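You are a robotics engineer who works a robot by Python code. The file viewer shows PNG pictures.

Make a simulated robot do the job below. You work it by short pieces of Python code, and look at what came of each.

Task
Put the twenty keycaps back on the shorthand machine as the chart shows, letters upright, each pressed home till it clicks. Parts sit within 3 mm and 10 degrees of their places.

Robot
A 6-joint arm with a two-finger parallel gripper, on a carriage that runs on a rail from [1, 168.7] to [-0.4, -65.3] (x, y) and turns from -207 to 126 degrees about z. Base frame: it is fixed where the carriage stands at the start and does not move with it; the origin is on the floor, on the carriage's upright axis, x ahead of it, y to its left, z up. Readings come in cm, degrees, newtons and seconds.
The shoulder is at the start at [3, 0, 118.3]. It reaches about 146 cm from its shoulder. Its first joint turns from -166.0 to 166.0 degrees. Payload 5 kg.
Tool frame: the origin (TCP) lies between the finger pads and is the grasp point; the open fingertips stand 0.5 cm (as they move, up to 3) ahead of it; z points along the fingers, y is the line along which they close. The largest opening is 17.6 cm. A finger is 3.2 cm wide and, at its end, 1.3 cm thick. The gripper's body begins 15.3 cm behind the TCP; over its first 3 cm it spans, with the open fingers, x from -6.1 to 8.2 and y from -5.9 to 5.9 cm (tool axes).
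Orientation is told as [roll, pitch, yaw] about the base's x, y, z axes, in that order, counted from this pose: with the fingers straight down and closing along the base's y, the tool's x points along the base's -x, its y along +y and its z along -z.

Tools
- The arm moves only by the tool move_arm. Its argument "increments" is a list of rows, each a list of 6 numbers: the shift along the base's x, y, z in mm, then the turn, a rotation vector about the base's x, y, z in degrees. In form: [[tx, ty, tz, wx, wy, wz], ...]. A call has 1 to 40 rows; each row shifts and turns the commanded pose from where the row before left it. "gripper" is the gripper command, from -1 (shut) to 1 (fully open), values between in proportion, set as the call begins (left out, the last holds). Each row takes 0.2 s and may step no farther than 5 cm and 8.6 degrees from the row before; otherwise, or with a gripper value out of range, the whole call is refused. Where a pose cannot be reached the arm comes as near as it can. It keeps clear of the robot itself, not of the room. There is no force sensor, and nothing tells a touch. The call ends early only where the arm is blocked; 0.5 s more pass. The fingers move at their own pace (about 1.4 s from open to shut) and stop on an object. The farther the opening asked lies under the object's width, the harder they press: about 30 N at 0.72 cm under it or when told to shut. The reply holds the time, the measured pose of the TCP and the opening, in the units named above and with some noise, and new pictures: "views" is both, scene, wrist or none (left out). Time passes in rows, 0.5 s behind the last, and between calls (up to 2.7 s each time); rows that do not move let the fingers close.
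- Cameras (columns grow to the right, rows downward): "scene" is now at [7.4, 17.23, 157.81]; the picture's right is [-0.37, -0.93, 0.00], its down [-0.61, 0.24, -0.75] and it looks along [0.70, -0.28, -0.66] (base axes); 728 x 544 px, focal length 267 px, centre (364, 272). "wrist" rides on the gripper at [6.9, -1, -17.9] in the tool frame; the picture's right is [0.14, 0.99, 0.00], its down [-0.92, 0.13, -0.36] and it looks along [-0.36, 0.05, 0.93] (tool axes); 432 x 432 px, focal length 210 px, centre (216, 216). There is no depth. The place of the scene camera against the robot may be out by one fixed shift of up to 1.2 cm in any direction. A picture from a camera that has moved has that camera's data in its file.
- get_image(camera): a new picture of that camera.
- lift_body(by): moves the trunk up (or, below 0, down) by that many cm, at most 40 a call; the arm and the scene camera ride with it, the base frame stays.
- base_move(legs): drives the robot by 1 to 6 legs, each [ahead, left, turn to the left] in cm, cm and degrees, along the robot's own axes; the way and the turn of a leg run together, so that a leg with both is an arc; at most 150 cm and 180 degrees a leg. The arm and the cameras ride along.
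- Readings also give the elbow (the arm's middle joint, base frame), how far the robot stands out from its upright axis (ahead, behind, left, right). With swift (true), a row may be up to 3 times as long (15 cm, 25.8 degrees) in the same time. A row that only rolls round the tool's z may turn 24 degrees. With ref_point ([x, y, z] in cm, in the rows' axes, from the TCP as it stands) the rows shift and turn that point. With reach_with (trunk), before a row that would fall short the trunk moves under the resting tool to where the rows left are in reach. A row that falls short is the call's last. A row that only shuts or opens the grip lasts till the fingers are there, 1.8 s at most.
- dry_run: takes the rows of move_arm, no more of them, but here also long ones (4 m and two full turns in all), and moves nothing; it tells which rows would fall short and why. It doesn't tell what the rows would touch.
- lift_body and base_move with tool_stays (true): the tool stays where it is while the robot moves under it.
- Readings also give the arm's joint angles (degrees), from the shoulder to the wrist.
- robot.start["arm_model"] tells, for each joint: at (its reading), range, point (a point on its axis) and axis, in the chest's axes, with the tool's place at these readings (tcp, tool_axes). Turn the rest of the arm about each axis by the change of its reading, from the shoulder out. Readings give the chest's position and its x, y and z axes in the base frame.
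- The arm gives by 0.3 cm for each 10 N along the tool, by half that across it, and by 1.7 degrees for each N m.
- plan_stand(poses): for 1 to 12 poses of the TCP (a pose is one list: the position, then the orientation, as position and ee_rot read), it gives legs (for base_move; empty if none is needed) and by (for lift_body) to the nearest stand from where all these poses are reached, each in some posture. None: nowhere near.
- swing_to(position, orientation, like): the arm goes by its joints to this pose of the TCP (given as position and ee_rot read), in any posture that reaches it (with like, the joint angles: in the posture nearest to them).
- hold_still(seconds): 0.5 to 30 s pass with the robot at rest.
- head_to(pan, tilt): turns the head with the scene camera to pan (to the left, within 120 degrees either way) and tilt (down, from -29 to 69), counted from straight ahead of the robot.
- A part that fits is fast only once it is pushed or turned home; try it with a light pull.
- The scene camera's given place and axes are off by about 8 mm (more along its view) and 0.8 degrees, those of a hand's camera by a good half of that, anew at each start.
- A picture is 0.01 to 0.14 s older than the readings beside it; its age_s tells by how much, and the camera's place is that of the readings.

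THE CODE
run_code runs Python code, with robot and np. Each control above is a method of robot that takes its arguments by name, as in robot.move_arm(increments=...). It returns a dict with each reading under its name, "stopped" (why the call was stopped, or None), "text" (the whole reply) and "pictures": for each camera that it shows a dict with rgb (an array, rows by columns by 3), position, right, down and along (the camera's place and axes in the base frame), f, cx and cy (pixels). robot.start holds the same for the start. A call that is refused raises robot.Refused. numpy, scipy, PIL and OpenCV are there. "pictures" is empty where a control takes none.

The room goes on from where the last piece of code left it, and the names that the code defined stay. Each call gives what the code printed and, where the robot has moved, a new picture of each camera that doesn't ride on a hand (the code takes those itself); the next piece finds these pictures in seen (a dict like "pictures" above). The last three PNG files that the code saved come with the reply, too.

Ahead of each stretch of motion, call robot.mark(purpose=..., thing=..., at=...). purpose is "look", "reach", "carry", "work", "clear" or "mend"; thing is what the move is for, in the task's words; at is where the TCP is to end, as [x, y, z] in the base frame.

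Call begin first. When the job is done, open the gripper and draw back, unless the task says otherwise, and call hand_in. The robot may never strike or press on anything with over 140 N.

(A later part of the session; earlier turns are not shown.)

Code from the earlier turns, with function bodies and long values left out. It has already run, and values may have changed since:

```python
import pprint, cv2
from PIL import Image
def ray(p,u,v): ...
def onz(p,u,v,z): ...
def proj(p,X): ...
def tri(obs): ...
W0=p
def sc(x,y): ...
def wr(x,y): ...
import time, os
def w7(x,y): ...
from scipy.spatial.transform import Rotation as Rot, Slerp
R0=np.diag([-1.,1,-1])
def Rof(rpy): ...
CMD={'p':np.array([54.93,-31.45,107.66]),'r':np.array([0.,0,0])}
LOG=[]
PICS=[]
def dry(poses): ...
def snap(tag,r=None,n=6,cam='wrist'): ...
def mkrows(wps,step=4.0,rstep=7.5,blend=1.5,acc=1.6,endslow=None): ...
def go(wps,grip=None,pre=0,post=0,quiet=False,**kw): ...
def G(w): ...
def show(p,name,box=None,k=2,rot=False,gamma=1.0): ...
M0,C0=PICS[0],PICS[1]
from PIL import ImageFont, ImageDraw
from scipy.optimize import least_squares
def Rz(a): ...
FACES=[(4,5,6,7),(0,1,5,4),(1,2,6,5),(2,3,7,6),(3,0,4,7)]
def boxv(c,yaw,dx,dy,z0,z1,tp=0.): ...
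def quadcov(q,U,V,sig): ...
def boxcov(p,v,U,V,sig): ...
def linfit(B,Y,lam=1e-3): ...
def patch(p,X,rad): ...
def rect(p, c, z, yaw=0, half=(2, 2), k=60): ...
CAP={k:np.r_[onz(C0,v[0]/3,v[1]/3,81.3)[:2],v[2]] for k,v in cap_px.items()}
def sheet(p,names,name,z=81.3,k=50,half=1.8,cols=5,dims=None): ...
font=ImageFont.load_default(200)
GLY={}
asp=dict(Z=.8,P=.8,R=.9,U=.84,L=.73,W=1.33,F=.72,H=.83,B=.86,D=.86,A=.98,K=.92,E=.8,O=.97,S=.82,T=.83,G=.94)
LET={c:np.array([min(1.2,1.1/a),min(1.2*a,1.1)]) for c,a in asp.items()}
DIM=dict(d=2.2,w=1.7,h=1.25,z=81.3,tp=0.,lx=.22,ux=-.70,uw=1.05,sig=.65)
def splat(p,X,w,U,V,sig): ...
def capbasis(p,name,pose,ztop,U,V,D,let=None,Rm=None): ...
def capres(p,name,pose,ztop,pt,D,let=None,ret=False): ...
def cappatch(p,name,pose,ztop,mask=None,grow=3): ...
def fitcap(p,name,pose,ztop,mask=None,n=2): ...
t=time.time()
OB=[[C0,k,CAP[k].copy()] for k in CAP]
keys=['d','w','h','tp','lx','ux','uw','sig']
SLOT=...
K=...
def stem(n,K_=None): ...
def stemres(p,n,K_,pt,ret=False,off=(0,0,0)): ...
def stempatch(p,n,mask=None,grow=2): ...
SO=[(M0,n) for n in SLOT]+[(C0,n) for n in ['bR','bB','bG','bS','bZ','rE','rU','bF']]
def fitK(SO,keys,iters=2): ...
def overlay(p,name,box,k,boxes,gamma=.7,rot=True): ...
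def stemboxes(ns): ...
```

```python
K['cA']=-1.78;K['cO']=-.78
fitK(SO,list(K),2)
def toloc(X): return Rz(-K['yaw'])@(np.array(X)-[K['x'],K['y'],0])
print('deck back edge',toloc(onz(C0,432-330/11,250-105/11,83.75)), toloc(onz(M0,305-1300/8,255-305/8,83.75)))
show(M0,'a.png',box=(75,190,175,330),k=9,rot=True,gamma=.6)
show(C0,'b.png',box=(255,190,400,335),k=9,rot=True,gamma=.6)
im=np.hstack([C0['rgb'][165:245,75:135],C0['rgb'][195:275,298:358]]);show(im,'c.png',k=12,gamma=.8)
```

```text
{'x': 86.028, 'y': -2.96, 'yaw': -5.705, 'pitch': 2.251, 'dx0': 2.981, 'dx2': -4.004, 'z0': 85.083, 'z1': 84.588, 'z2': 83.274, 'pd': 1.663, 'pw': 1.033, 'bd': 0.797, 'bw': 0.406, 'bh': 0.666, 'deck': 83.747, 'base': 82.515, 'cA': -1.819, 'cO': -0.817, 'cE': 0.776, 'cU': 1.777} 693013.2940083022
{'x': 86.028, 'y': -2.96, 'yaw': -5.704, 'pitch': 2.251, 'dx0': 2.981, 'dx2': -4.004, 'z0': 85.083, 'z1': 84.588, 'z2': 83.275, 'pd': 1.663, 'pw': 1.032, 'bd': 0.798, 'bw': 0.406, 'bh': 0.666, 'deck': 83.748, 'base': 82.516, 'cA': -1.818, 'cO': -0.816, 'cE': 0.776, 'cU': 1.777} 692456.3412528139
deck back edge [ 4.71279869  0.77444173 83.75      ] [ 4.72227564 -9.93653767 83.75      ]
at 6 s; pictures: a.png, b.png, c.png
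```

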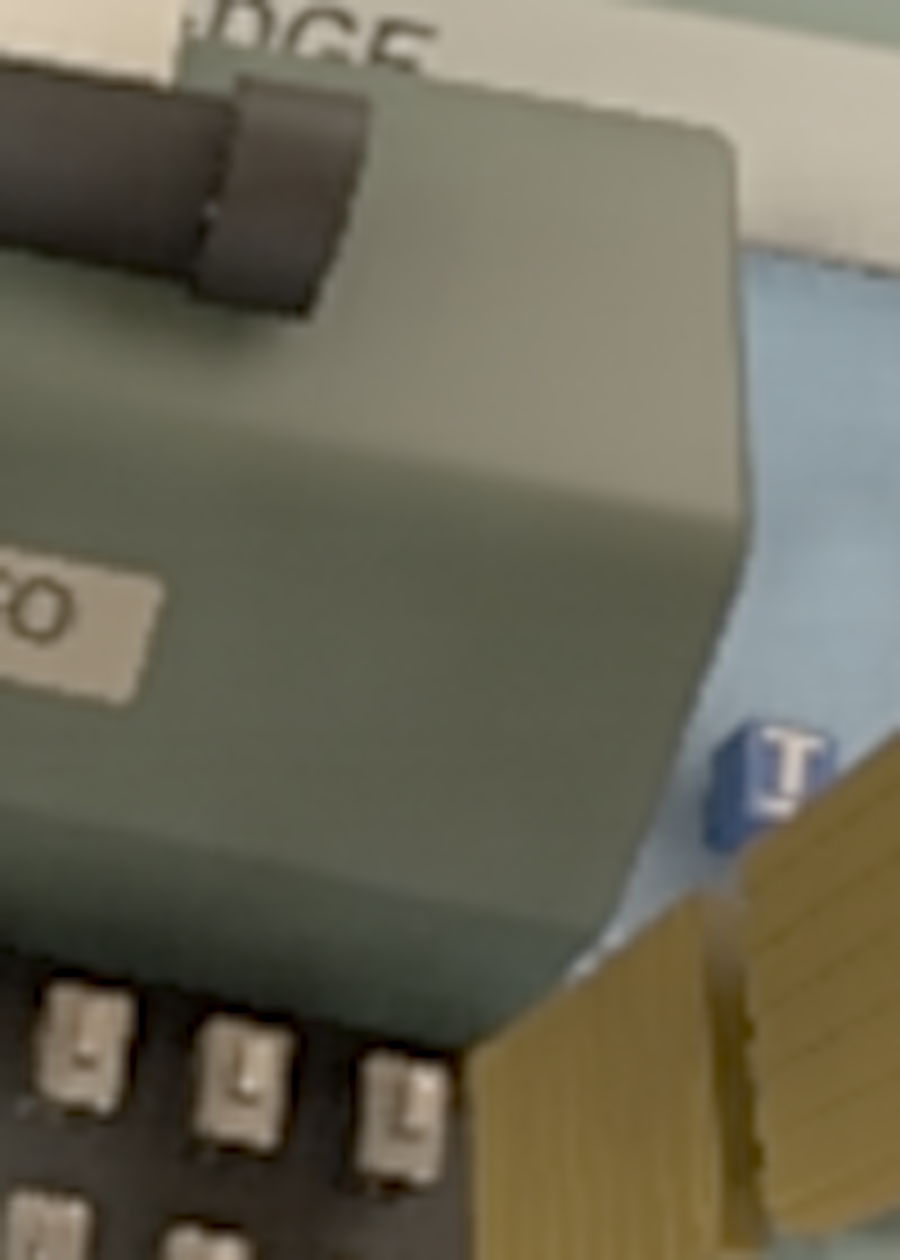

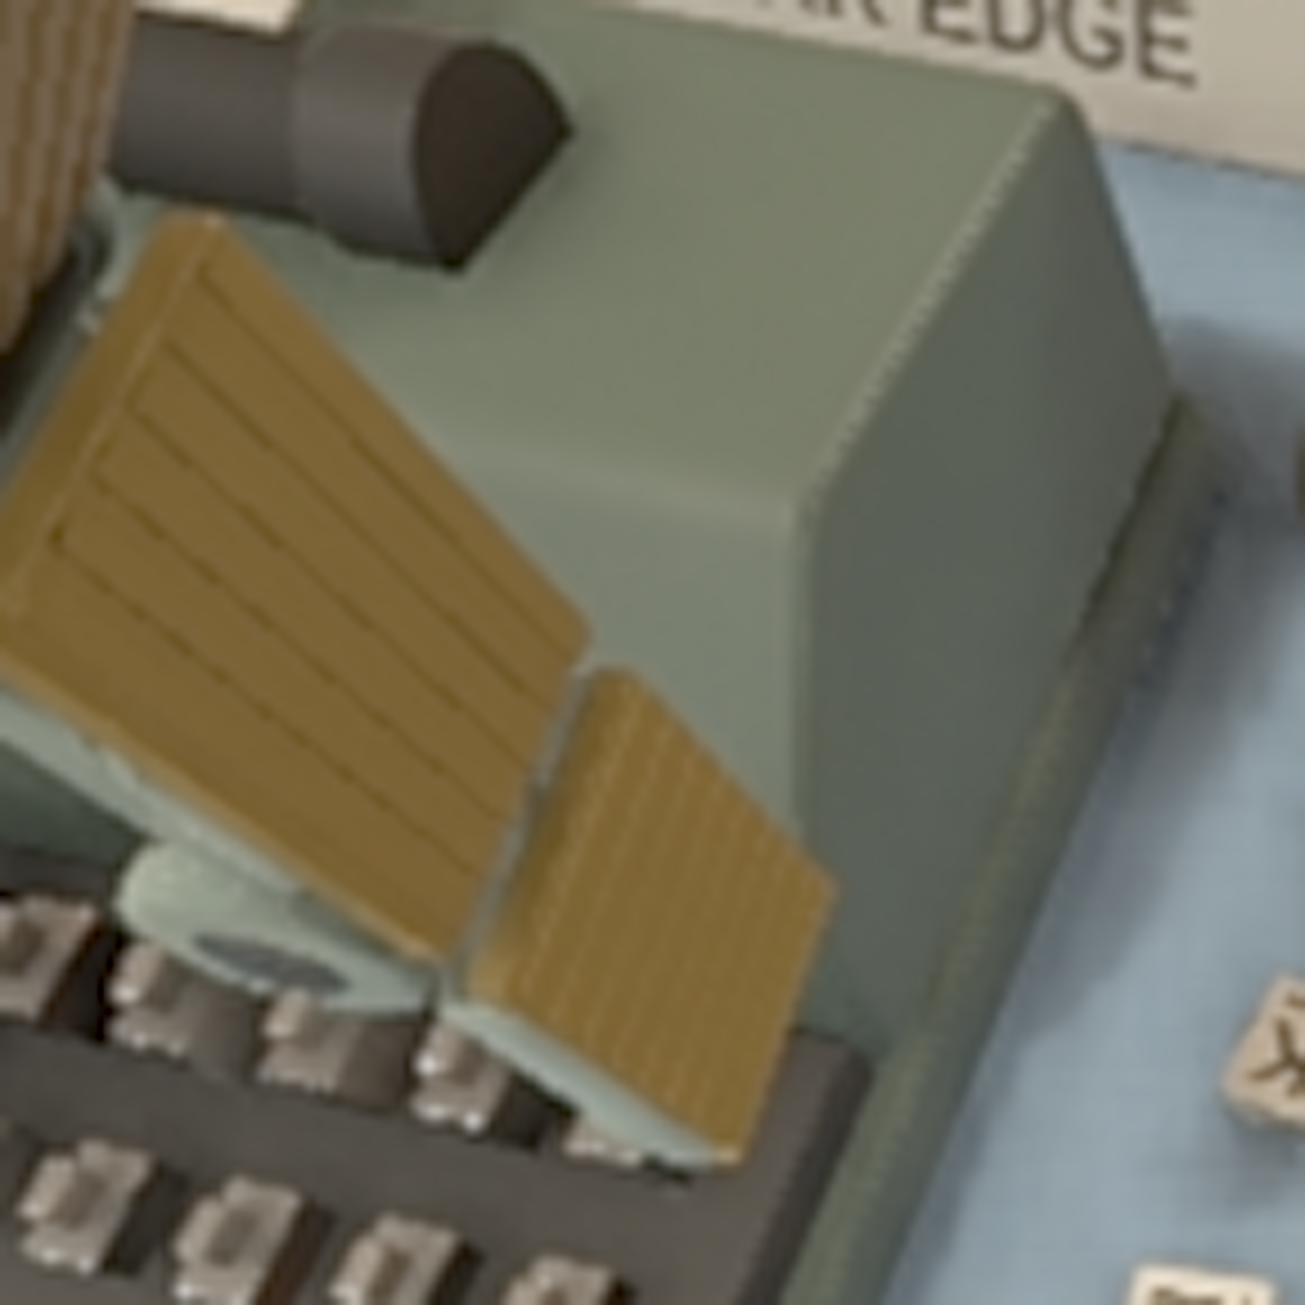

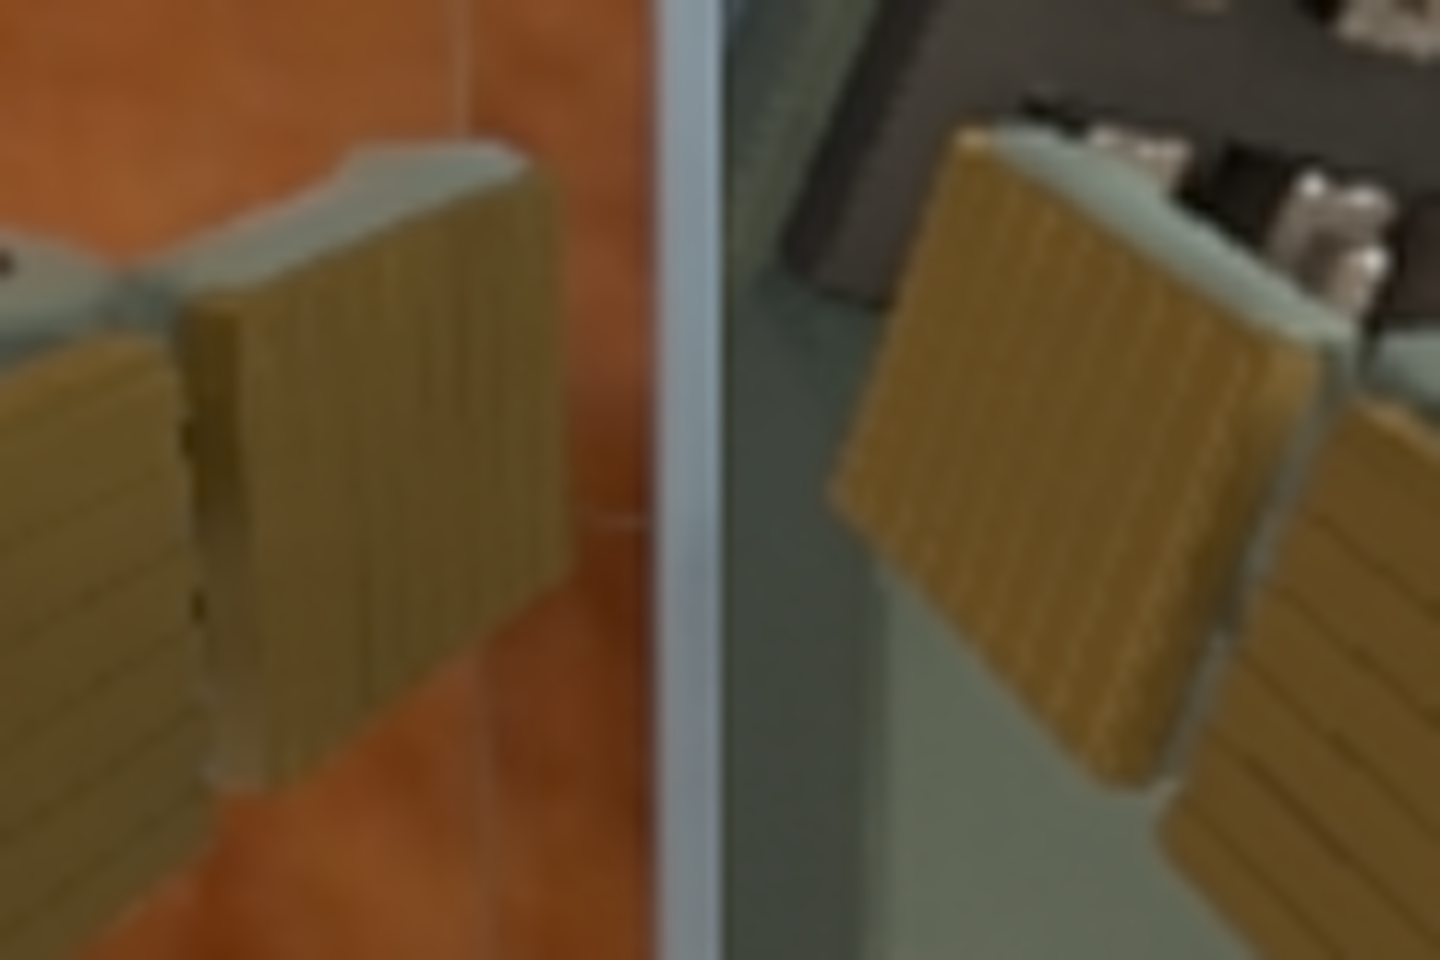

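```python
def camR(p): return np.stack([p['right'],p['down'],p['along']],1)
for P_ in PICS:
    R=Rof(P_['cmd'][3:]);print('vs cmd',np.round(R.T@(P_['position']-P_['cmd'][:3]),3),np.round(R.T@camR(P_),4).T.tolist())
print('start',np.round(R0.T@(W0['position']-np.array([54.93,-31.45,107.66])),3),np.round(R0.T@camR(W0),4).T.tolist())
u_,_,vt=np.linalg.svd(R0.T@camR(W0));RC=u_@vt;TC=np.array([6.9,-.92,-17.92])
TCAM=dict(position=TC,right=RC[:,0],down=RC[:,1],along=RC[:,2],f=209.7,cx=216.,cy=216.)
def onplane(p,u,v,ax,val):
    o,d=ray(p,u,v);return o+d*(val-o[ax])/d[ax]
L=lambda x,y:(75+x/12,165+y/12);Rr=lambda x,y:(298+(x-720)/12,195+y/12)
for n,q,y in [('L near',L(560,172),-8.79),('L far',L(574,572),-8.79),('L near up',L(240,300),-8.79),('L far up',L(275,790),-8.79),('R near',Rr(952,135),8.79),('R far',Rr(827,492),8.79),('R near up',Rr(1265,340),8.79),('R far up',Rr(1100,785),8.79)]:
    print(n,np.round(onplane(TCAM,*q,1,y),2))
m9=lambda x,y:(M0,175-x/9,330-y/9);c9=lambda x,y:(C0,400-x/9,335-y/9)
for n,a,b in [('top front',m9(745,535),c9(800,505)),('top back',m9(730,135),c9(1060,92)),('knob',m9(312,320),c9(455,268))]:
    X,e=tri([a,b]);print(n,toloc(X),e)
def onloc_y(p,u,v,yl):
    o,d=ray(p,u,v);o=toloc(o);d=Rz(-K['yaw'])@d;return o+d*(yl-o[1])/d[1]
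for yl in (-12.6,-12.9,-13.2):print(yl,onloc_y(*m9(605,935),yl),onloc_y(*m9(745,535),yl),onloc_y(*c9(890,1060),yl),onloc_y(*c9(1180,395),yl))
for k in CAP:print(k,np.round(toloc([*CAP[k][:2],81.3]),1),end='; ')
```

```text
vs cmd [  6.73  -0.9  -18.  ] [[0.1379, 0.9905, 0.0015], [-0.9247, 0.1293, -0.3581], [-0.3549, 0.0479, 0.9337]]
vs cmd [  6.91  -1.04 -17.89] [[0.1394, 0.9903, -0.0041], [-0.9232, 0.1284, -0.3621], [-0.3581, 0.0543, 0.9321]]
start [  7.    -0.87 -17.79] [[0.1377, 0.9905, -0.0002], [-0.9232, 0.1282, -0.3622], [-0.3588, 0.0501, 0.9321]]
L near [ 2.02 -8.79  0.83]
L far [-1.24 -8.79  0.91]
L near up [ 2.16 -8.79 -3.61]
L far up [-1.02 -8.79 -3.61]
R near [ 2.27  8.79 -0.3 ]
R far [-0.74  8.79 -0.2 ]
R near up [ 2.35  8.79 -4.32]
R far up [-0.68  8.79 -4.4 ]
top front [  9.74142242 -13.08776134  89.85397859] [array([ 0.1, -0.6]), array([0.1, 0.7])]
top back [ 17.80680355 -13.19512926  88.85851454] [array([-0.1,  0.2]), array([-0. , -0.2])]
knob [11.99316161 -7.36297823 89.89796036] [array([-0.1,  0.5]), array([-0.1, -0.6])]
-12.6 [  4.93675676 -12.6         87.78522825] [  8.99922186 -12.6         90.82084507] [  5.41009733 -12.6         81.45633702] [ 19.08605786 -12.6         81.0858969 ]
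-12.9 [  5.31450455 -12.9         87.11196068] [  9.5000916  -12.9         90.23957855] [  5.24936581 -12.9         82.03029813] [ 18.63920088 -12.9         81.66760827]
-13.2 [  5.69225235 -13.2         86.43869311] [ 10.00096134 -13.2         89.65831203] [  5.08863429 -13.2         82.60425924] [ 18.1923439  -13.2         82.24931965]
bZ [ -7.1 -33.4  81.3]; bP [ -8.3 -21.   81.3]; wR [ -5.6 -25.1  81.3]; rU [ -2.7 -29.1  81.3]; bL [  1.7 -34.3  81.3]; wW [ -1.3 -18.9  81.3]; bF [  3.1 -25.4  81.3]; wH [  2.5 -18.6  81.3]; bB [  6.2 -28.6  81.3]; bD [ 10.5 -33.7  81.3]; bR [ 10.1 -29.1  81.3]; rA [ 10.1 -23.9  81.3]; wK [  7.2 -18.6  81.3]; rE [ 15.6 -32.   81.3]; rO [ 15.6 -27.4  81.3]; bS [ 15.8 -22.7  81.3]; bT [ 12.5 -18.5  81.3]; bG [ 20.8 -28.4  81.3]; wT [ 19.7 -22.8  81.3]; wP [ 18.  -16.4  81.3];
at 6 s; pictures: none, as the robot has not moved
```

```python
def ortho(M): u_,_,vt=np.linalg.svd(M);return u_@vt
HE=np.zeros(6)   # shift (tool axes, cm) and turn (deg) of the true camera against the stated one
for P_ in PICS: P_['raw']=(P_['position'].copy(),ortho(camR(P_)));P_['dv']=np.zeros(6);P_['obs']={}
def toolpose(p,dv=None):
    dv=p['dv'] if dv is None else dv
    R=p['raw'][1]@RC.T;t=p['raw'][0]-R@TC
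    return t+dv[:3],Rot.from_rotvec(dv[3:],degrees=True).as_matrix()@R
def mkcam(t,R,he):
    Rc=R@Rot.from_rotvec(he[3:],degrees=True).as_matrix()@RC
    return dict(position=t+R@(TC+he[:3]),right=Rc[:,0],down=Rc[:,1],along=Rc[:,2],f=209.7,cx=216.,cy=216.)
def upd(p): p.update(mkcam(*toolpose(p),HE));return p
def fitstem(p,n,mask=None):
    pt=stempatch(p,n,mask)
    o=least_squares(lambda d:stemres(p,n,K,pt,off=(d[0]-1,d[1]-1,0)),np.ones(2),diff_step=2e-3,loss='soft_l1',f_scale=10,max_nfev=20)
    return o.x-1,np.sqrt(np.sum(o.fun**2)/3/max(1,pt[3].sum()))
for p_,k,x in OB: p_['obs'][('cap',k)]=proj(p_,[x[0],x[1],81.3])
for p_,n in SO:
    d,e=fitstem(p_,n);p_['obs'][('stem',n)]=proj(p_,stem(n)+[d[0],d[1],0])
FING=[(L(560,172),(1,-1),17.58),(L(574,572),(-1,-1),17.58),(Rr(952,135),(1,1),17.58),(Rr(827,492),(-1,1),17.58)]
FG=dict(hw=1.57,tip=.45)
ZT=[81.3];SV=[.03,.05]
KK=['x','y','yaw','pitch','dx0','dx2','z0','z1','z2','cA','cO','cE','cU']
def BA(verbose=True,sv=None):
    global HE
    sv=sv or SV
    V_=[p for p in PICS if p.get('obs')];cn=list(CAP)
    x0=np.r_[HE,ZT[0],FG['hw'],FG['tip'],[K[k] for k in KK],np.concatenate([CAP[k][:2] for k in cn]),np.concatenate([p['dv'] for p in V_])]
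    nk=9+len(KK);nc=nk+2*len(cn)
    def f(x,parts=False):
        he=x[:6];K_=dict(K,**dict(zip(KK,x[9:nk])));cp={k:np.array([x[nk+2*i],x[nk+2*i+1],x[6]]) for i,k in enumerate(cn)}
        st={n:stem(n,K_) for n in SLOT};out=[];dv=x[nc:].reshape(-1,6)
        for p,d in zip(V_,dv):
            c=mkcam(*toolpose(p,d),he);ks=list(p['obs'])
            X=np.array([cp[k[1]] if k[0]=='cap' else st[k[1]] for k in ks])
            out.append(((proj(c,X)-np.array([p['obs'][k] for k in ks]))/np.array([[.15 if k[0]=='cap' else .25] for k in ks])).ravel())
        if parts:return out
        c=mkcam(np.zeros(3),np.eye(3),he)
        out+=[(proj(c,[sg[0]*x[7],sg[1]*w/2,x[8]])-uv)/.4 for uv,sg,w in FING]
        out+=[he/.35,[(x[7]-1.58)/.05,(x[8]-.45)/.05],(dv/np.repeat(sv,3)).ravel()]
        return np.concatenate(out)
    o=least_squares(f,x0,loss='soft_l1',f_scale=2.5,max_nfev=15);x=o.x
    HE=x[:6].copy();ZT[0]=x[6];FG['hw']=x[7];FG['tip']=x[8];K.update(dict(zip(KK,x[9:nk])))
    for i,k in enumerate(cn):CAP[k][:2]=x[nk+2*i:nk+2*i+2]
    for p,d in zip(V_,x[nc:].reshape(-1,6)):p['dv']=d.copy()
    for p in PICS:
        if 'raw' in p: upd(p)
    if verbose:
        print('HE',np.round(HE,3),'ztop',round(ZT[0],3),{k:round(float(v),3) for k,v in FG.items()},'cost',round(o.cost,1));print({k:round(float(K[k]),3) for k in KK})
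        for p,e in list(zip(V_,f(x,True)))[-8:]:print(p['tag'],len(e)//2,round(e.std(),2),np.round(p['dv'],3))
BA()
K['deck']=K['z1']-.84;K['base']=K['z2']-.76
for k in CAP:
    x,e=fitcap(C0,k,CAP[k],ZT[0],n=1);CAP[k][2]=x[2];print(k,np.round(CAP[k],2),end='; ')
```

```text
HE [-0.498 -0.215  0.238  0.136 -0.33  -0.028] ztop 81.159 {'hw': 1.556, 'tip': 0.445} cost 8.9
{'x': 86.67, 'y': -3.235, 'yaw': -5.688, 'pitch': 2.253, 'dx0': 2.997, 'dx2': -4.023, 'z0': 84.868, 'z1': 84.357, 'z2': 82.992, 'cA': -1.82, 'cO': -0.817, 'cE': 0.781, 'cU': 1.776}
mach0 26 0.4 [ 0.003  0.    -0.    -0.016 -0.015  0.007]
caps0 28 0.26 [-0.003 -0.     0.     0.013  0.013 -0.003]
bZ [ 76.35 -35.74 195.67]; bP [ 76.34 -23.31  15.58]; wR [ 78.6  -27.66  -9.44]; rU [  81.15  -31.96 -115.67]; bL [ 84.97 -37.55 -94.45]; wW [ 83.46 -21.9  178.56]; bF [ 87.22 -28.81 175.76]; wH [ 87.34 -21.97  88.85]; bB [ 89.95 -32.35 -87.62]; bD [ 93.81 -37.79 176.53]; bR [ 93.81 -33.21  85.  ]; rA [ 94.37 -28.03  12.28]; wK [ 91.93 -22.5  164.93]; rE [ 99.08 -36.6  -90.36]; rO [ 99.45 -32.06 199.85]; bS [100.18 -27.36 -23.77]; bT [ 97.26 -22.85  -7.98]; bG [104.55 -33.55   0.6 ]; wT [103.98 -27.83  82.71]; wP [102.94 -21.37  11.46];
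at 6 s; pictures: none, as the robot has not moved
```

```python
def pic(tag,n=6):
    p=snap(tag,n=n);p['raw']=(p['position'].copy(),ortho(camR(p)));p['dv']=np.zeros(6);p['obs']={};upd(p)
    t,R=toolpose(p);p['t']=t;p['e']=Rot.from_matrix(R@R0.T).as_euler('xyz',degrees=True)
    print(tag,'tool',np.round(t,2),np.round(p['e'],2),'| minus cmd',np.round(t-p['cmd'][:3],2),np.round(p['e']-p['cmd'][3:],2),'| read-tool',np.round(p['tcp']-t,2),'w',p['width'])
    return p
c=CAP['rA']
robot.mark(purpose='reach',thing='keycap A',at=[c[0],c[1],83.7])
r=go([[c[0]-1,c[1],89,0,0,c[2]],[c[0],c[1],86.2,0,0,c[2]]],grip=G(3.2),step=1.6,rstep=4)
p=pic('hov rA');show(p,'a.png',k=3)
overlay(p,'b.png',(166,150,266,250),12,[(boxv(c,c[2],2.1,1.6,ZT[0]-1.3,ZT[0]),(0,255,0))],gamma=.8)
```

```text
7 rows t 7.5 pos [94.15, -27.95, 86.22] [-0.1, 0.1, 12.0] err [-0.22  0.08  0.02] w 3.19 stopped None
hov rA tool [ 94.14 -28.08  86.33] [-2.100e-01 -1.000e-02  1.215e+01] | minus cmd [-0.23 -0.05  0.13] [-0.21 -0.01 -0.13] | read-tool [ 0.01  0.13 -0.11] w 3.19
at 7 s; pictures: scene, a.png, b.png
```

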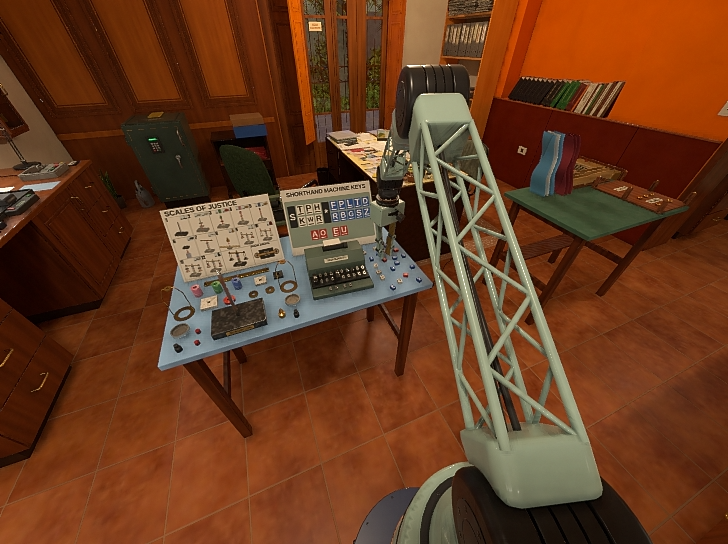

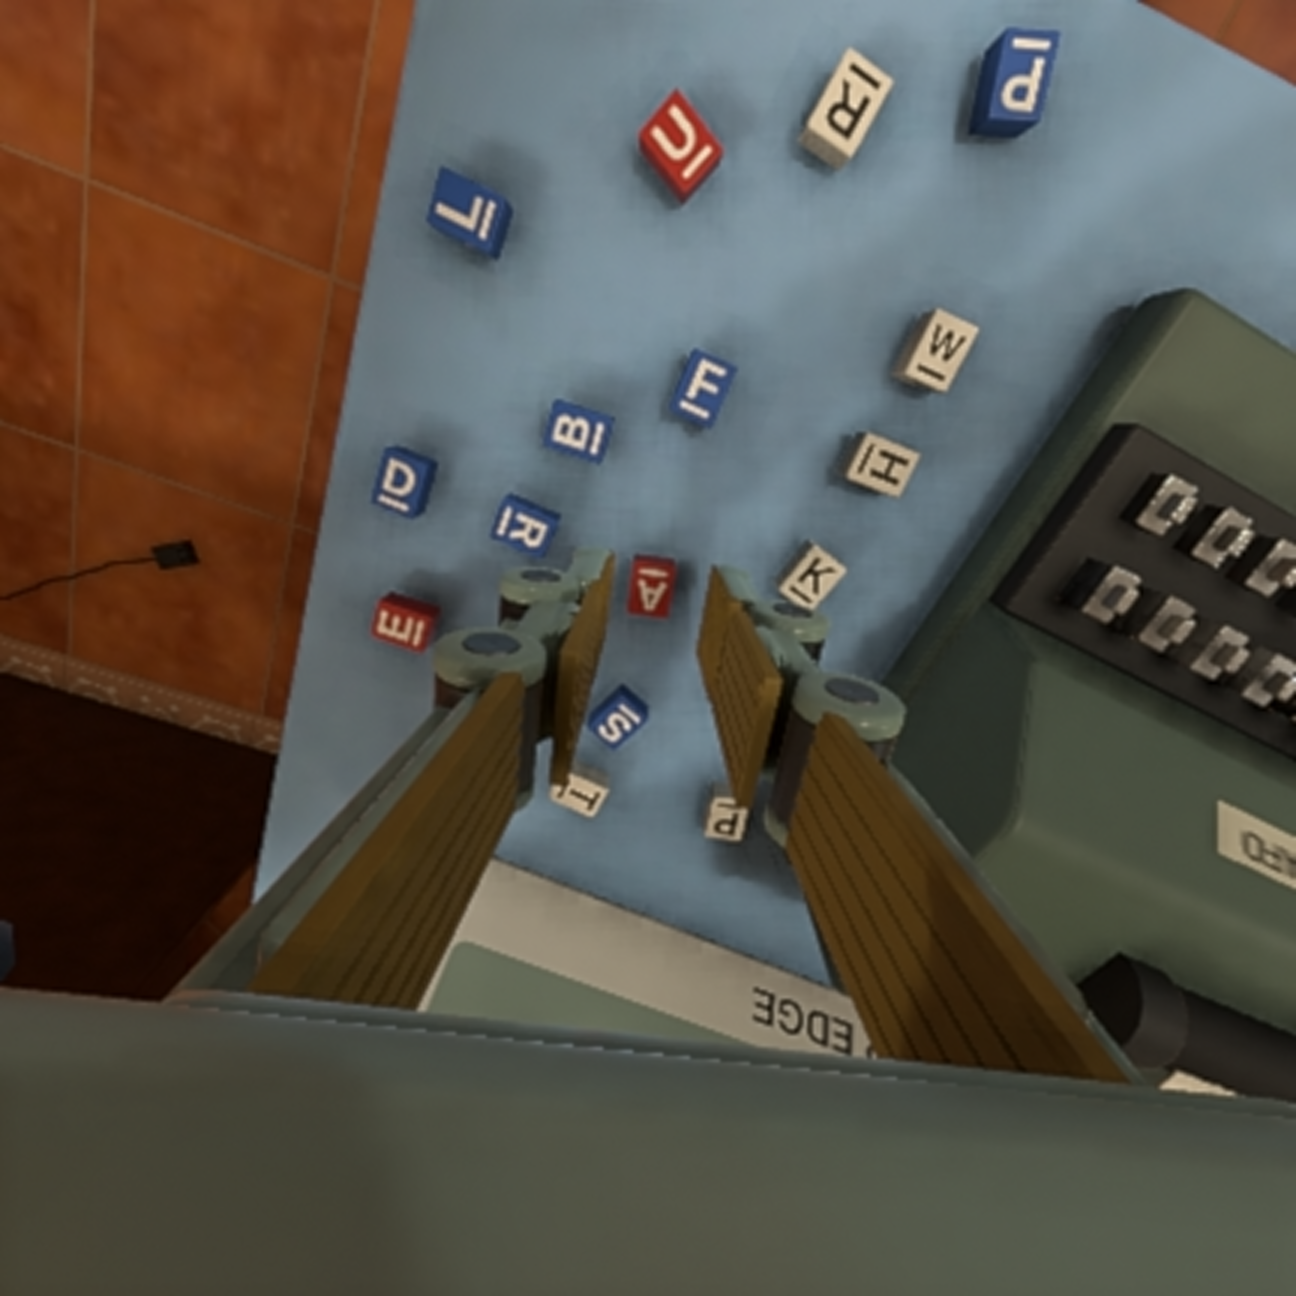

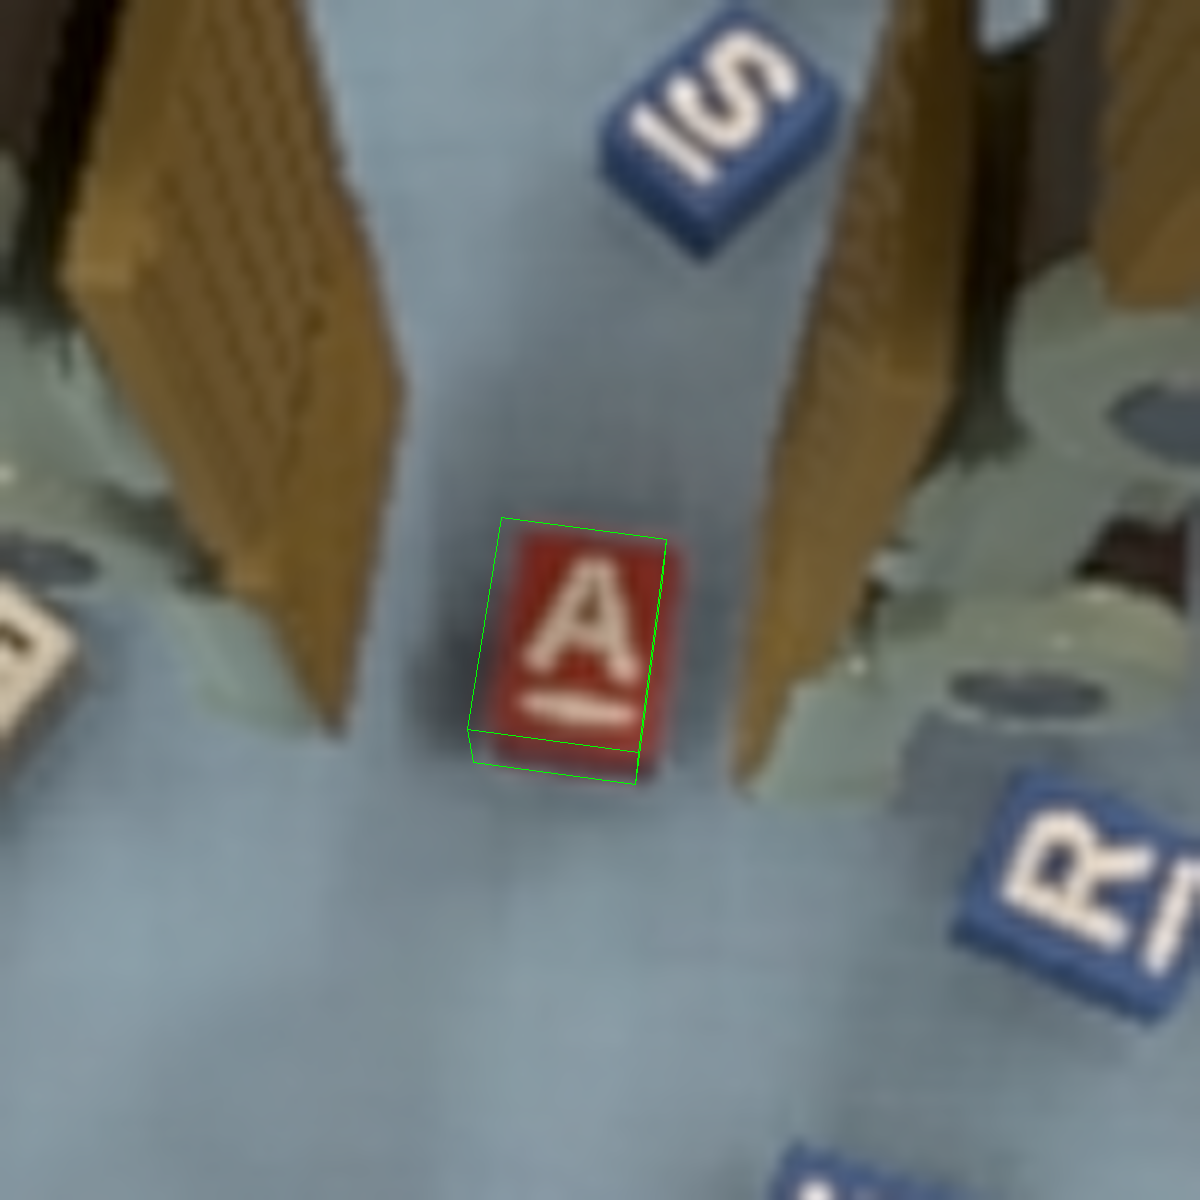

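```python
PL=np.array([(614,546),(576,546),(565,561),(498,563),(493,625),(430,638),(430,712),(160,1000),(420,1012),(537,802),(572,787),(607,640)])/3
PR=np.array([(710,561),(752,568),(762,596),(832,603),(832,666),(910,688),(907,742),(895,770),(1150,1087),(873,1062),(783,852),(736,814),(693,652)])/3
def fmask(w):
    m=np.ones((432,432),np.uint8);sh=(3.19-w)/2
    for P_,sg in((PL,1),(PR,-1)):
        for a in (1,1.5):
            g=np.where(P_[:,1:]>222,a,1.02)
            cv2.fillPoly(m,[np.round((P_+sg*sh*10.2*g*np.array([[.99,.135]])-.5)*8).astype(np.int32)],0,shift=3)
    cv2.fillPoly(m,[np.array([(0,325),(432,362),(432,432),(0,432)],np.int32)],0)
    return m
def inside(p,v,m,frac=.97):
    if np.any((v-p['position'])@p['along']<5): return False
    q=proj(p,v)
    if q.min()<2 or q.max()>430:return False
    a=np.zeros((432,432),np.uint8);cv2.fillConvexPoly(a,cv2.convexHull(np.round(q-.5).astype(np.int32)),1)
    return (a*m).sum()>=frac*a.sum()
def hidden(p,X):
    o=toloc(p['position']);X=toloc(X)
    for t_ in np.linspace(.01,.6,60):
        q=X+(o-X)*t_
        if abs(q[1]+1.0)<12.2 and 5.2<q[0]<18.5 and q[2]<min(90,87+(q[0]-5.2)*.7):return True
    return False
LOOSE=set(CAP);SEAT=set()
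def observe(p,skip=(),vb=True):
    m=fmask(p['width']);out=[]
    for k in LOOSE:
        if k in skip:continue
        c=CAP[k]
        if not inside(p,boxv(c,c[2],2.2,1.7,ZT[0]-1.3,ZT[0]),m) or hidden(p,[c[0],c[1],ZT[0]-1.2]):continue
        x,e=fitcap(p,k,c,ZT[0],m);out.append((k,x-c,e))
        if e<20 and np.linalg.norm((x-c)[:2])<.6:p['obs'][('cap',k)]=proj(p,[x[0],x[1],ZT[0]]);p.setdefault('yaw',{})[k]=x[2]
    for n in SLOT:
        if n in SEAT or n in skip:continue
        c=stem(n)
        if not inside(p,boxv(c,K['yaw'],1.8,1.2,c[2]-.3,c[2]+.6),m) or hidden(p,c):continue
        o=toloc(p['position']);cl=toloc(c);sl=(o[1]-cl[1])/(o[2]-cl[2]);r_,cc=SLOT[n]
        nb=cc-np.sign(sl)
        if r_<2 and abs(sl)>.55 and (nb in(0,-4) or any(SLOT[q]==(r_,nb) for q in SEAT)):continue
        d,e=fitstem(p,n,m);out.append(('s'+n,np.r_[d,0],e))
        if np.linalg.norm(d)<.4:p['obs'][('stem',n)]=proj(p,c+[d[0],d[1],0])
    if vb:
        for k,d,e in out:print(k,np.round(d,2),round(e),end='; ')
        print()
    return out
_=observe(p)
SV=[.08,.12];BA()
TCAMc=mkcam(np.zeros(3),np.eye(3),HE)
b12=lambda x,y:(266-x/12,250-y/12)
for n,q,y,xx in [('L near',b12(735,797),-1.595,1.556),('R near',b12(345,740),1.595,1.556),('R far',b12(408,385),1.595,-1.556)]:
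    print(n,np.round(onplane(TCAMc,*q,1,y),2),np.round(onplane(TCAMc,*q,0,xx),2),np.round(onplane(TCAMc,*q,2,3.0),2))
```

```text
bL [-0.   -0.19  0.14] 6; bB [ 0.01 -0.18  0.36] 8; bR [ 0.02 -0.18  0.49] 9; rU [-0.01 -0.18 -0.4 ] 8; wR [-0.01 -0.19  0.21] 14; wH [-0.01 -0.17  1.1 ] 9; bS [ 0.03 -0.15  0.78] 8; bP [-0.02 -0.17  0.48] 10; bD [ 0.02 -0.18  0.72] 6; rA [ 0.01 -0.17  0.54] 8; bF [-0.   -0.17  0.66] 11; wW [-0.01 -0.18 -0.16] 10; sbL [-0.03 -0.19  0.  ] 12; sbT [-0.04 -0.18  0.  ] 10; sbD [-0.04 -0.18  0.  ] 12; sbS [-0.03 -0.18  0.  ] 14; sbZ [-0.04 -0.18  0.  ] 15; 
HE [-0.494 -0.212  0.24   0.13  -0.344  0.014] ztop 81.105 {'hw': 1.556, 'tip': 0.445} cost 11.4
{'x': 86.685, 'y': -3.244, 'yaw': -5.728, 'pitch': 2.258, 'dx0': 3.004, 'dx2': -4.03, 'z0': 84.813, 'z1': 84.307, 'z2': 82.938, 'cA': -1.818, 'cO': -0.816, 'cE': 0.782, 'cU': 1.776}
mach0 26 0.42 [-0.005 -0.007 -0.002 -0.061 -0.041  0.025]
caps0 28 0.27 [-0.012 -0.07   0.023 -0.023  0.013  0.01 ]
hov rA 17 0.2 [ 0.017  0.079 -0.021  0.077  0.029 -0.059]
L near [ 2.19 -1.6   0.45] [ 1.56 -1.66  3.18] [ 1.6  -1.66  3.  ]
R near [1.65 1.6  2.66] [1.56 1.65 3.06] [1.57 1.64 3.  ]
R far [-1.52  1.6   2.6 ] [-1.56  1.61  2.69] [-1.68  1.65  3.  ]
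at 7 s; pictures: none, as the robot has not moved
```

```python
def locate(p,skip=(),vb=False,prior=(.1,.15)):
    # pose of this one view from the known caps and stems
    for it in range(2):
        p['obs']={};out=observe(p,skip,vb and it==1);ks=list(p['obs'])
        if not ks: print('no marks');break
        X=np.array([np.r_[CAP[k[1]][:2],ZT[0]] if k[0]=='cap' else stem(k[1]) for k in ks]);uv=np.array([p['obs'][k] for k in ks]);sg=np.array([[.15 if k[0]=='cap' else .25] for k in ks])
        old=p['dv'].copy()
        o=least_squares(lambda d:np.r_[((proj(mkcam(*toolpose(p,d),HE),X)-uv)/sg).ravel(),d/np.repeat(prior,3)],old+1e-3,loss='soft_l1',f_scale=2.5)
        p['dv']=o.x;upd(p)
        if np.linalg.norm(o.x[:3]-old[:3])<.15:break
    t,R=toolpose(p);p['t']=t;p['R']=R;p['e']=Rot.from_matrix(R@R0.T).as_euler('xyz',degrees=True)
    de=(p['e']-p['cmd'][3:]+180)%360-180
    print(' located',p['tag'],len(ks),'marks rms',round(float(np.std(o.fun[:-6])),2),'tool',np.round(t,2),'minus cmd',np.round(t-p['cmd'][:3],2),np.round(de,2),'dv',np.round(p['dv'],2),'read-true',np.round(p['tcp']-t,2))
    return p
c=CAP['rA'];print(c)
r=go([[c[0],c[1],ZT[0]+2.52,0,0,c[2]+.3]],step=1.5,acc=.5)
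p=pic('low rA');locate(p,vb=True)
overlay(p,'b.png',(166,150,266,250),12,[(boxv(c,c[2],2.1,1.6,ZT[0]-1.3,ZT[0]),(0,255,0))],gamma=.8)
```

```text
[ 94.40538515 -28.10929969  12.27868364]
5 rows t 8.9 pos [94.25, -28.11, 83.48] [0.0, 0.0, 12.5] err [-0.16 -0.   -0.14] w 3.19 stopped None
low rA tool [ 94.3  -28.05  83.62] [-0.04 -0.03 12.54] | minus cmd [-0.11  0.05 -0.  ] [-0.04 -0.03 -0.04] | read-tool [-0.05 -0.06 -0.14] w 3.19
 located low rA 11 marks rms 0.16 tool [ 94.34 -28.11  83.58] minus cmd [-0.06  0.   -0.05] [-0.09 -0.04  0.02] dv [ 0.05 -0.05 -0.05 -0.04 -0.02  0.06] read-true [-0.09 -0.   -0.1 ]
at 9 s; pictures: scene, b.png
```

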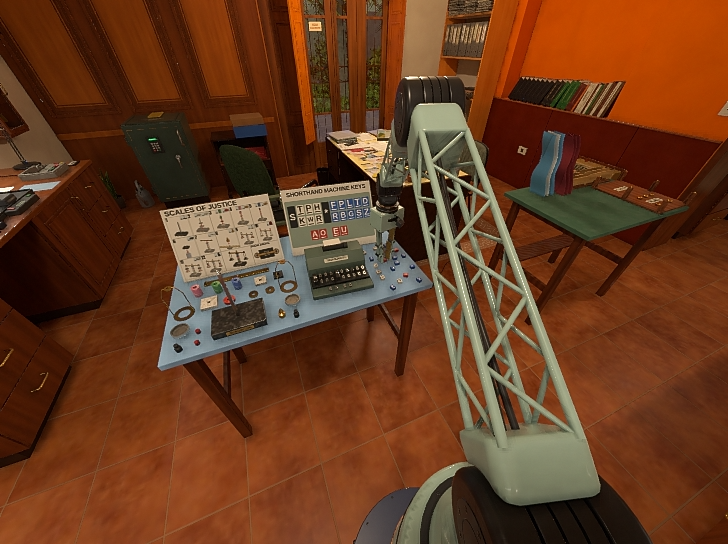

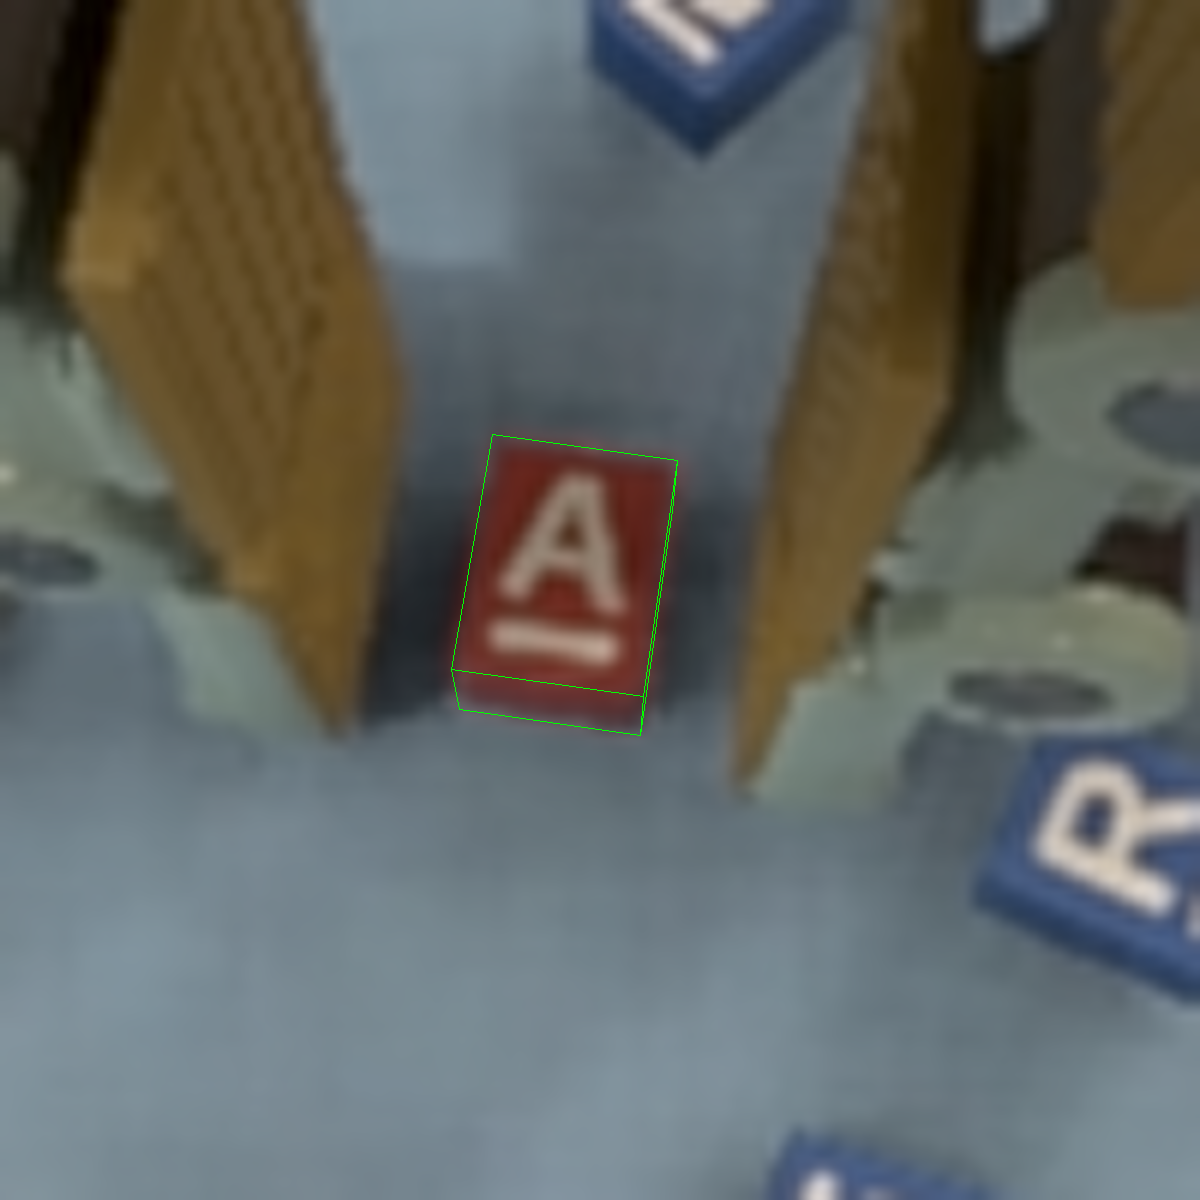

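```python
def grip(g):
    r=robot.move_arm(increments=[[0.]*6],gripper=float(g));LOG.append(r);print('grip t',r['clock'],'w',r['width'],r['position'],r['stopped']);return r
r=grip(G(0.7))
p=pic('held rA');locate(p,skip=['rA'])
def inhand(p,name,guess,ztop):
    m=np.zeros((432,432),np.uint8)
    q=proj(p,boxv(guess,guess[2],2.9,1.35,ztop-1.3,ztop));cv2.fillConvexPoly(m,cv2.convexHull(np.round(q-.5).astype(np.int32)),1)
    x,e=fitcap(p,name,guess,ztop,m)
    t,R=toolpose(p);h=R.T@(np.array([x[0],x[1],ztop])-t)
    dy=(x[2]-p['e'][2]+180)%360-180
    print(' in hand',name,'world',np.round(x,2),'tool',np.round(h,3),'dyaw',round(dy,1),'e',round(e,1))
    return x,h,dy
x,h,dy=inhand(p,'rA',CAP['rA'],ZT[0])
overlay(p,'b.png',(166,150,266,250),12,[(boxv(x,x[2],2.1,1.6,ZT[0]-1.3,ZT[0]),(0,255,0))],gamma=.7)
```

```text
grip t 9.6 w 1.59 [94.25, -28.11, 83.48] None
held rA tool [ 94.31 -28.06  83.63] [-0.05 -0.05 12.54] | minus cmd [-0.1   0.05  0.  ] [-0.05 -0.05 -0.04] | read-tool [-0.06 -0.05 -0.15] w 1.59
 located held rA 9 marks rms 0.17 tool [ 94.34 -28.1   83.58] minus cmd [-0.06  0.01 -0.04] [-0.09 -0.08  0.02] dv [ 0.04 -0.05 -0.04 -0.04 -0.03  0.06] read-true [-0.09 -0.01 -0.1 ]
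 in hand rA world [ 94.39 -28.07  13.4 ] tool [-0.047  0.03   2.478] dyaw 0.8 e 6.5
at 10 s; pictures: scene, b.png
```

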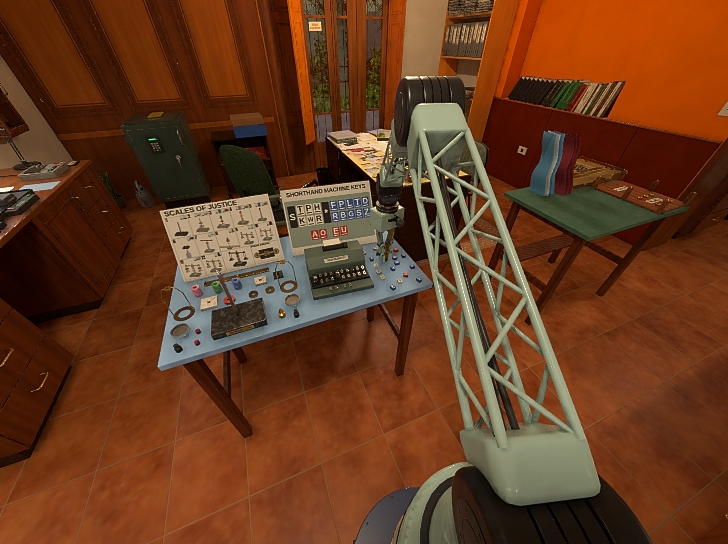

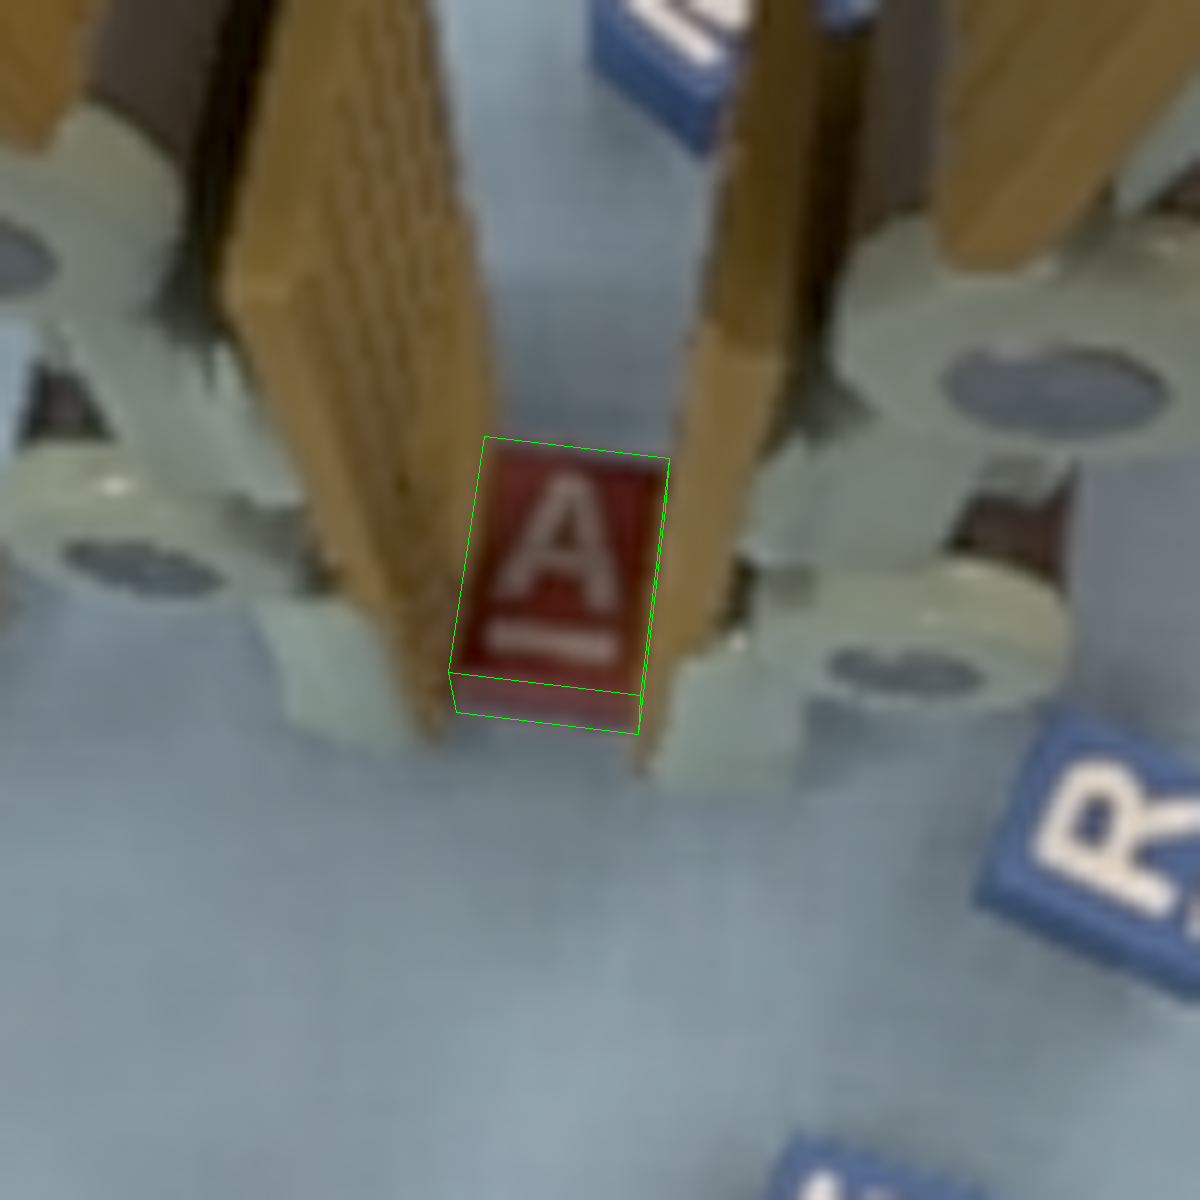

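```python
def W_(xl,yl): return (Rz(K['yaw'])@[xl,yl,0])[:2]+[K['x'],K['y']]
HH=1.3
def tcp_for(n,h,lift,yaw=None):
    yaw=K['yaw'] if yaw is None else yaw
    c=stem(n)+[0,0,HH+lift];return np.r_[c-Rof([0,0,yaw])@h,0,0,yaw]
H=h.copy();LOOSE.discard('rA')
T=tcp_for('rA',H,1.05);print(T)
cur=np.r_[CMD['p'],CMD['r']]
robot.mark(purpose='carry',thing='keycap A',at=list(tcp_for('rA',H,0)[:3]))
r=go([cur+[0,0,4,0,0,0],[*W_(-3.5,-14),90.5,0,0,K['yaw']],T+[0,0,2,0,0,0],T],blend=4,endslow=.4)
p=pic('over rA');locate(p,skip=['rA'],vb=True)
t,R=toolpose(p);g=t+R@H
x,h2,dy=inhand(p,'rA',np.r_[g[:2],p['e'][2]],g[2])
print('cap minus stem',np.round(np.r_[x[:2],g[2]-HH]-stem('rA'),2))
show(p,'a.png',k=3,gamma=.8)
overlay(p,'b.png',(156,150,276,250),12,[(boxv(x,x[2],2.1,1.6,g[2]-1.3,g[2]),(0,255,255))]+stemboxes(SLOT),gamma=.7)
```

```text
[83.03530631  1.21809566 87.76638735  0.          0.         -5.72804076]
14 rows t 12.9 pos [83.07, 1.3, 87.63] [0.1, 0.0, -5.7] err [ 0.03  0.08 -0.14] w 1.59 stopped None
over rA tool [82.98  1.34 87.73] [ 0.16  0.02 -5.66] | minus cmd [-0.06  0.12 -0.04] [0.16 0.02 0.07] | read-tool [ 0.09 -0.04 -0.1 ] w 1.59
 located over rA 16 marks rms 0.71 tool [83.05  1.42 87.73] minus cmd [ 0.02  0.2  -0.04] [ 0.14 -0.11  0.11] dv [ 0.08  0.08 -0.   -0.03 -0.12  0.04] read-true [ 0.02 -0.12 -0.1 ]
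 in hand rA world [83.11  1.43 -4.48] tool [-0.055  0.011  2.478] dyaw 1.1 e 8.9
cap minus stem [0.03 0.18 1.01]
at 13 s; pictures: scene, a.png, b.png
```

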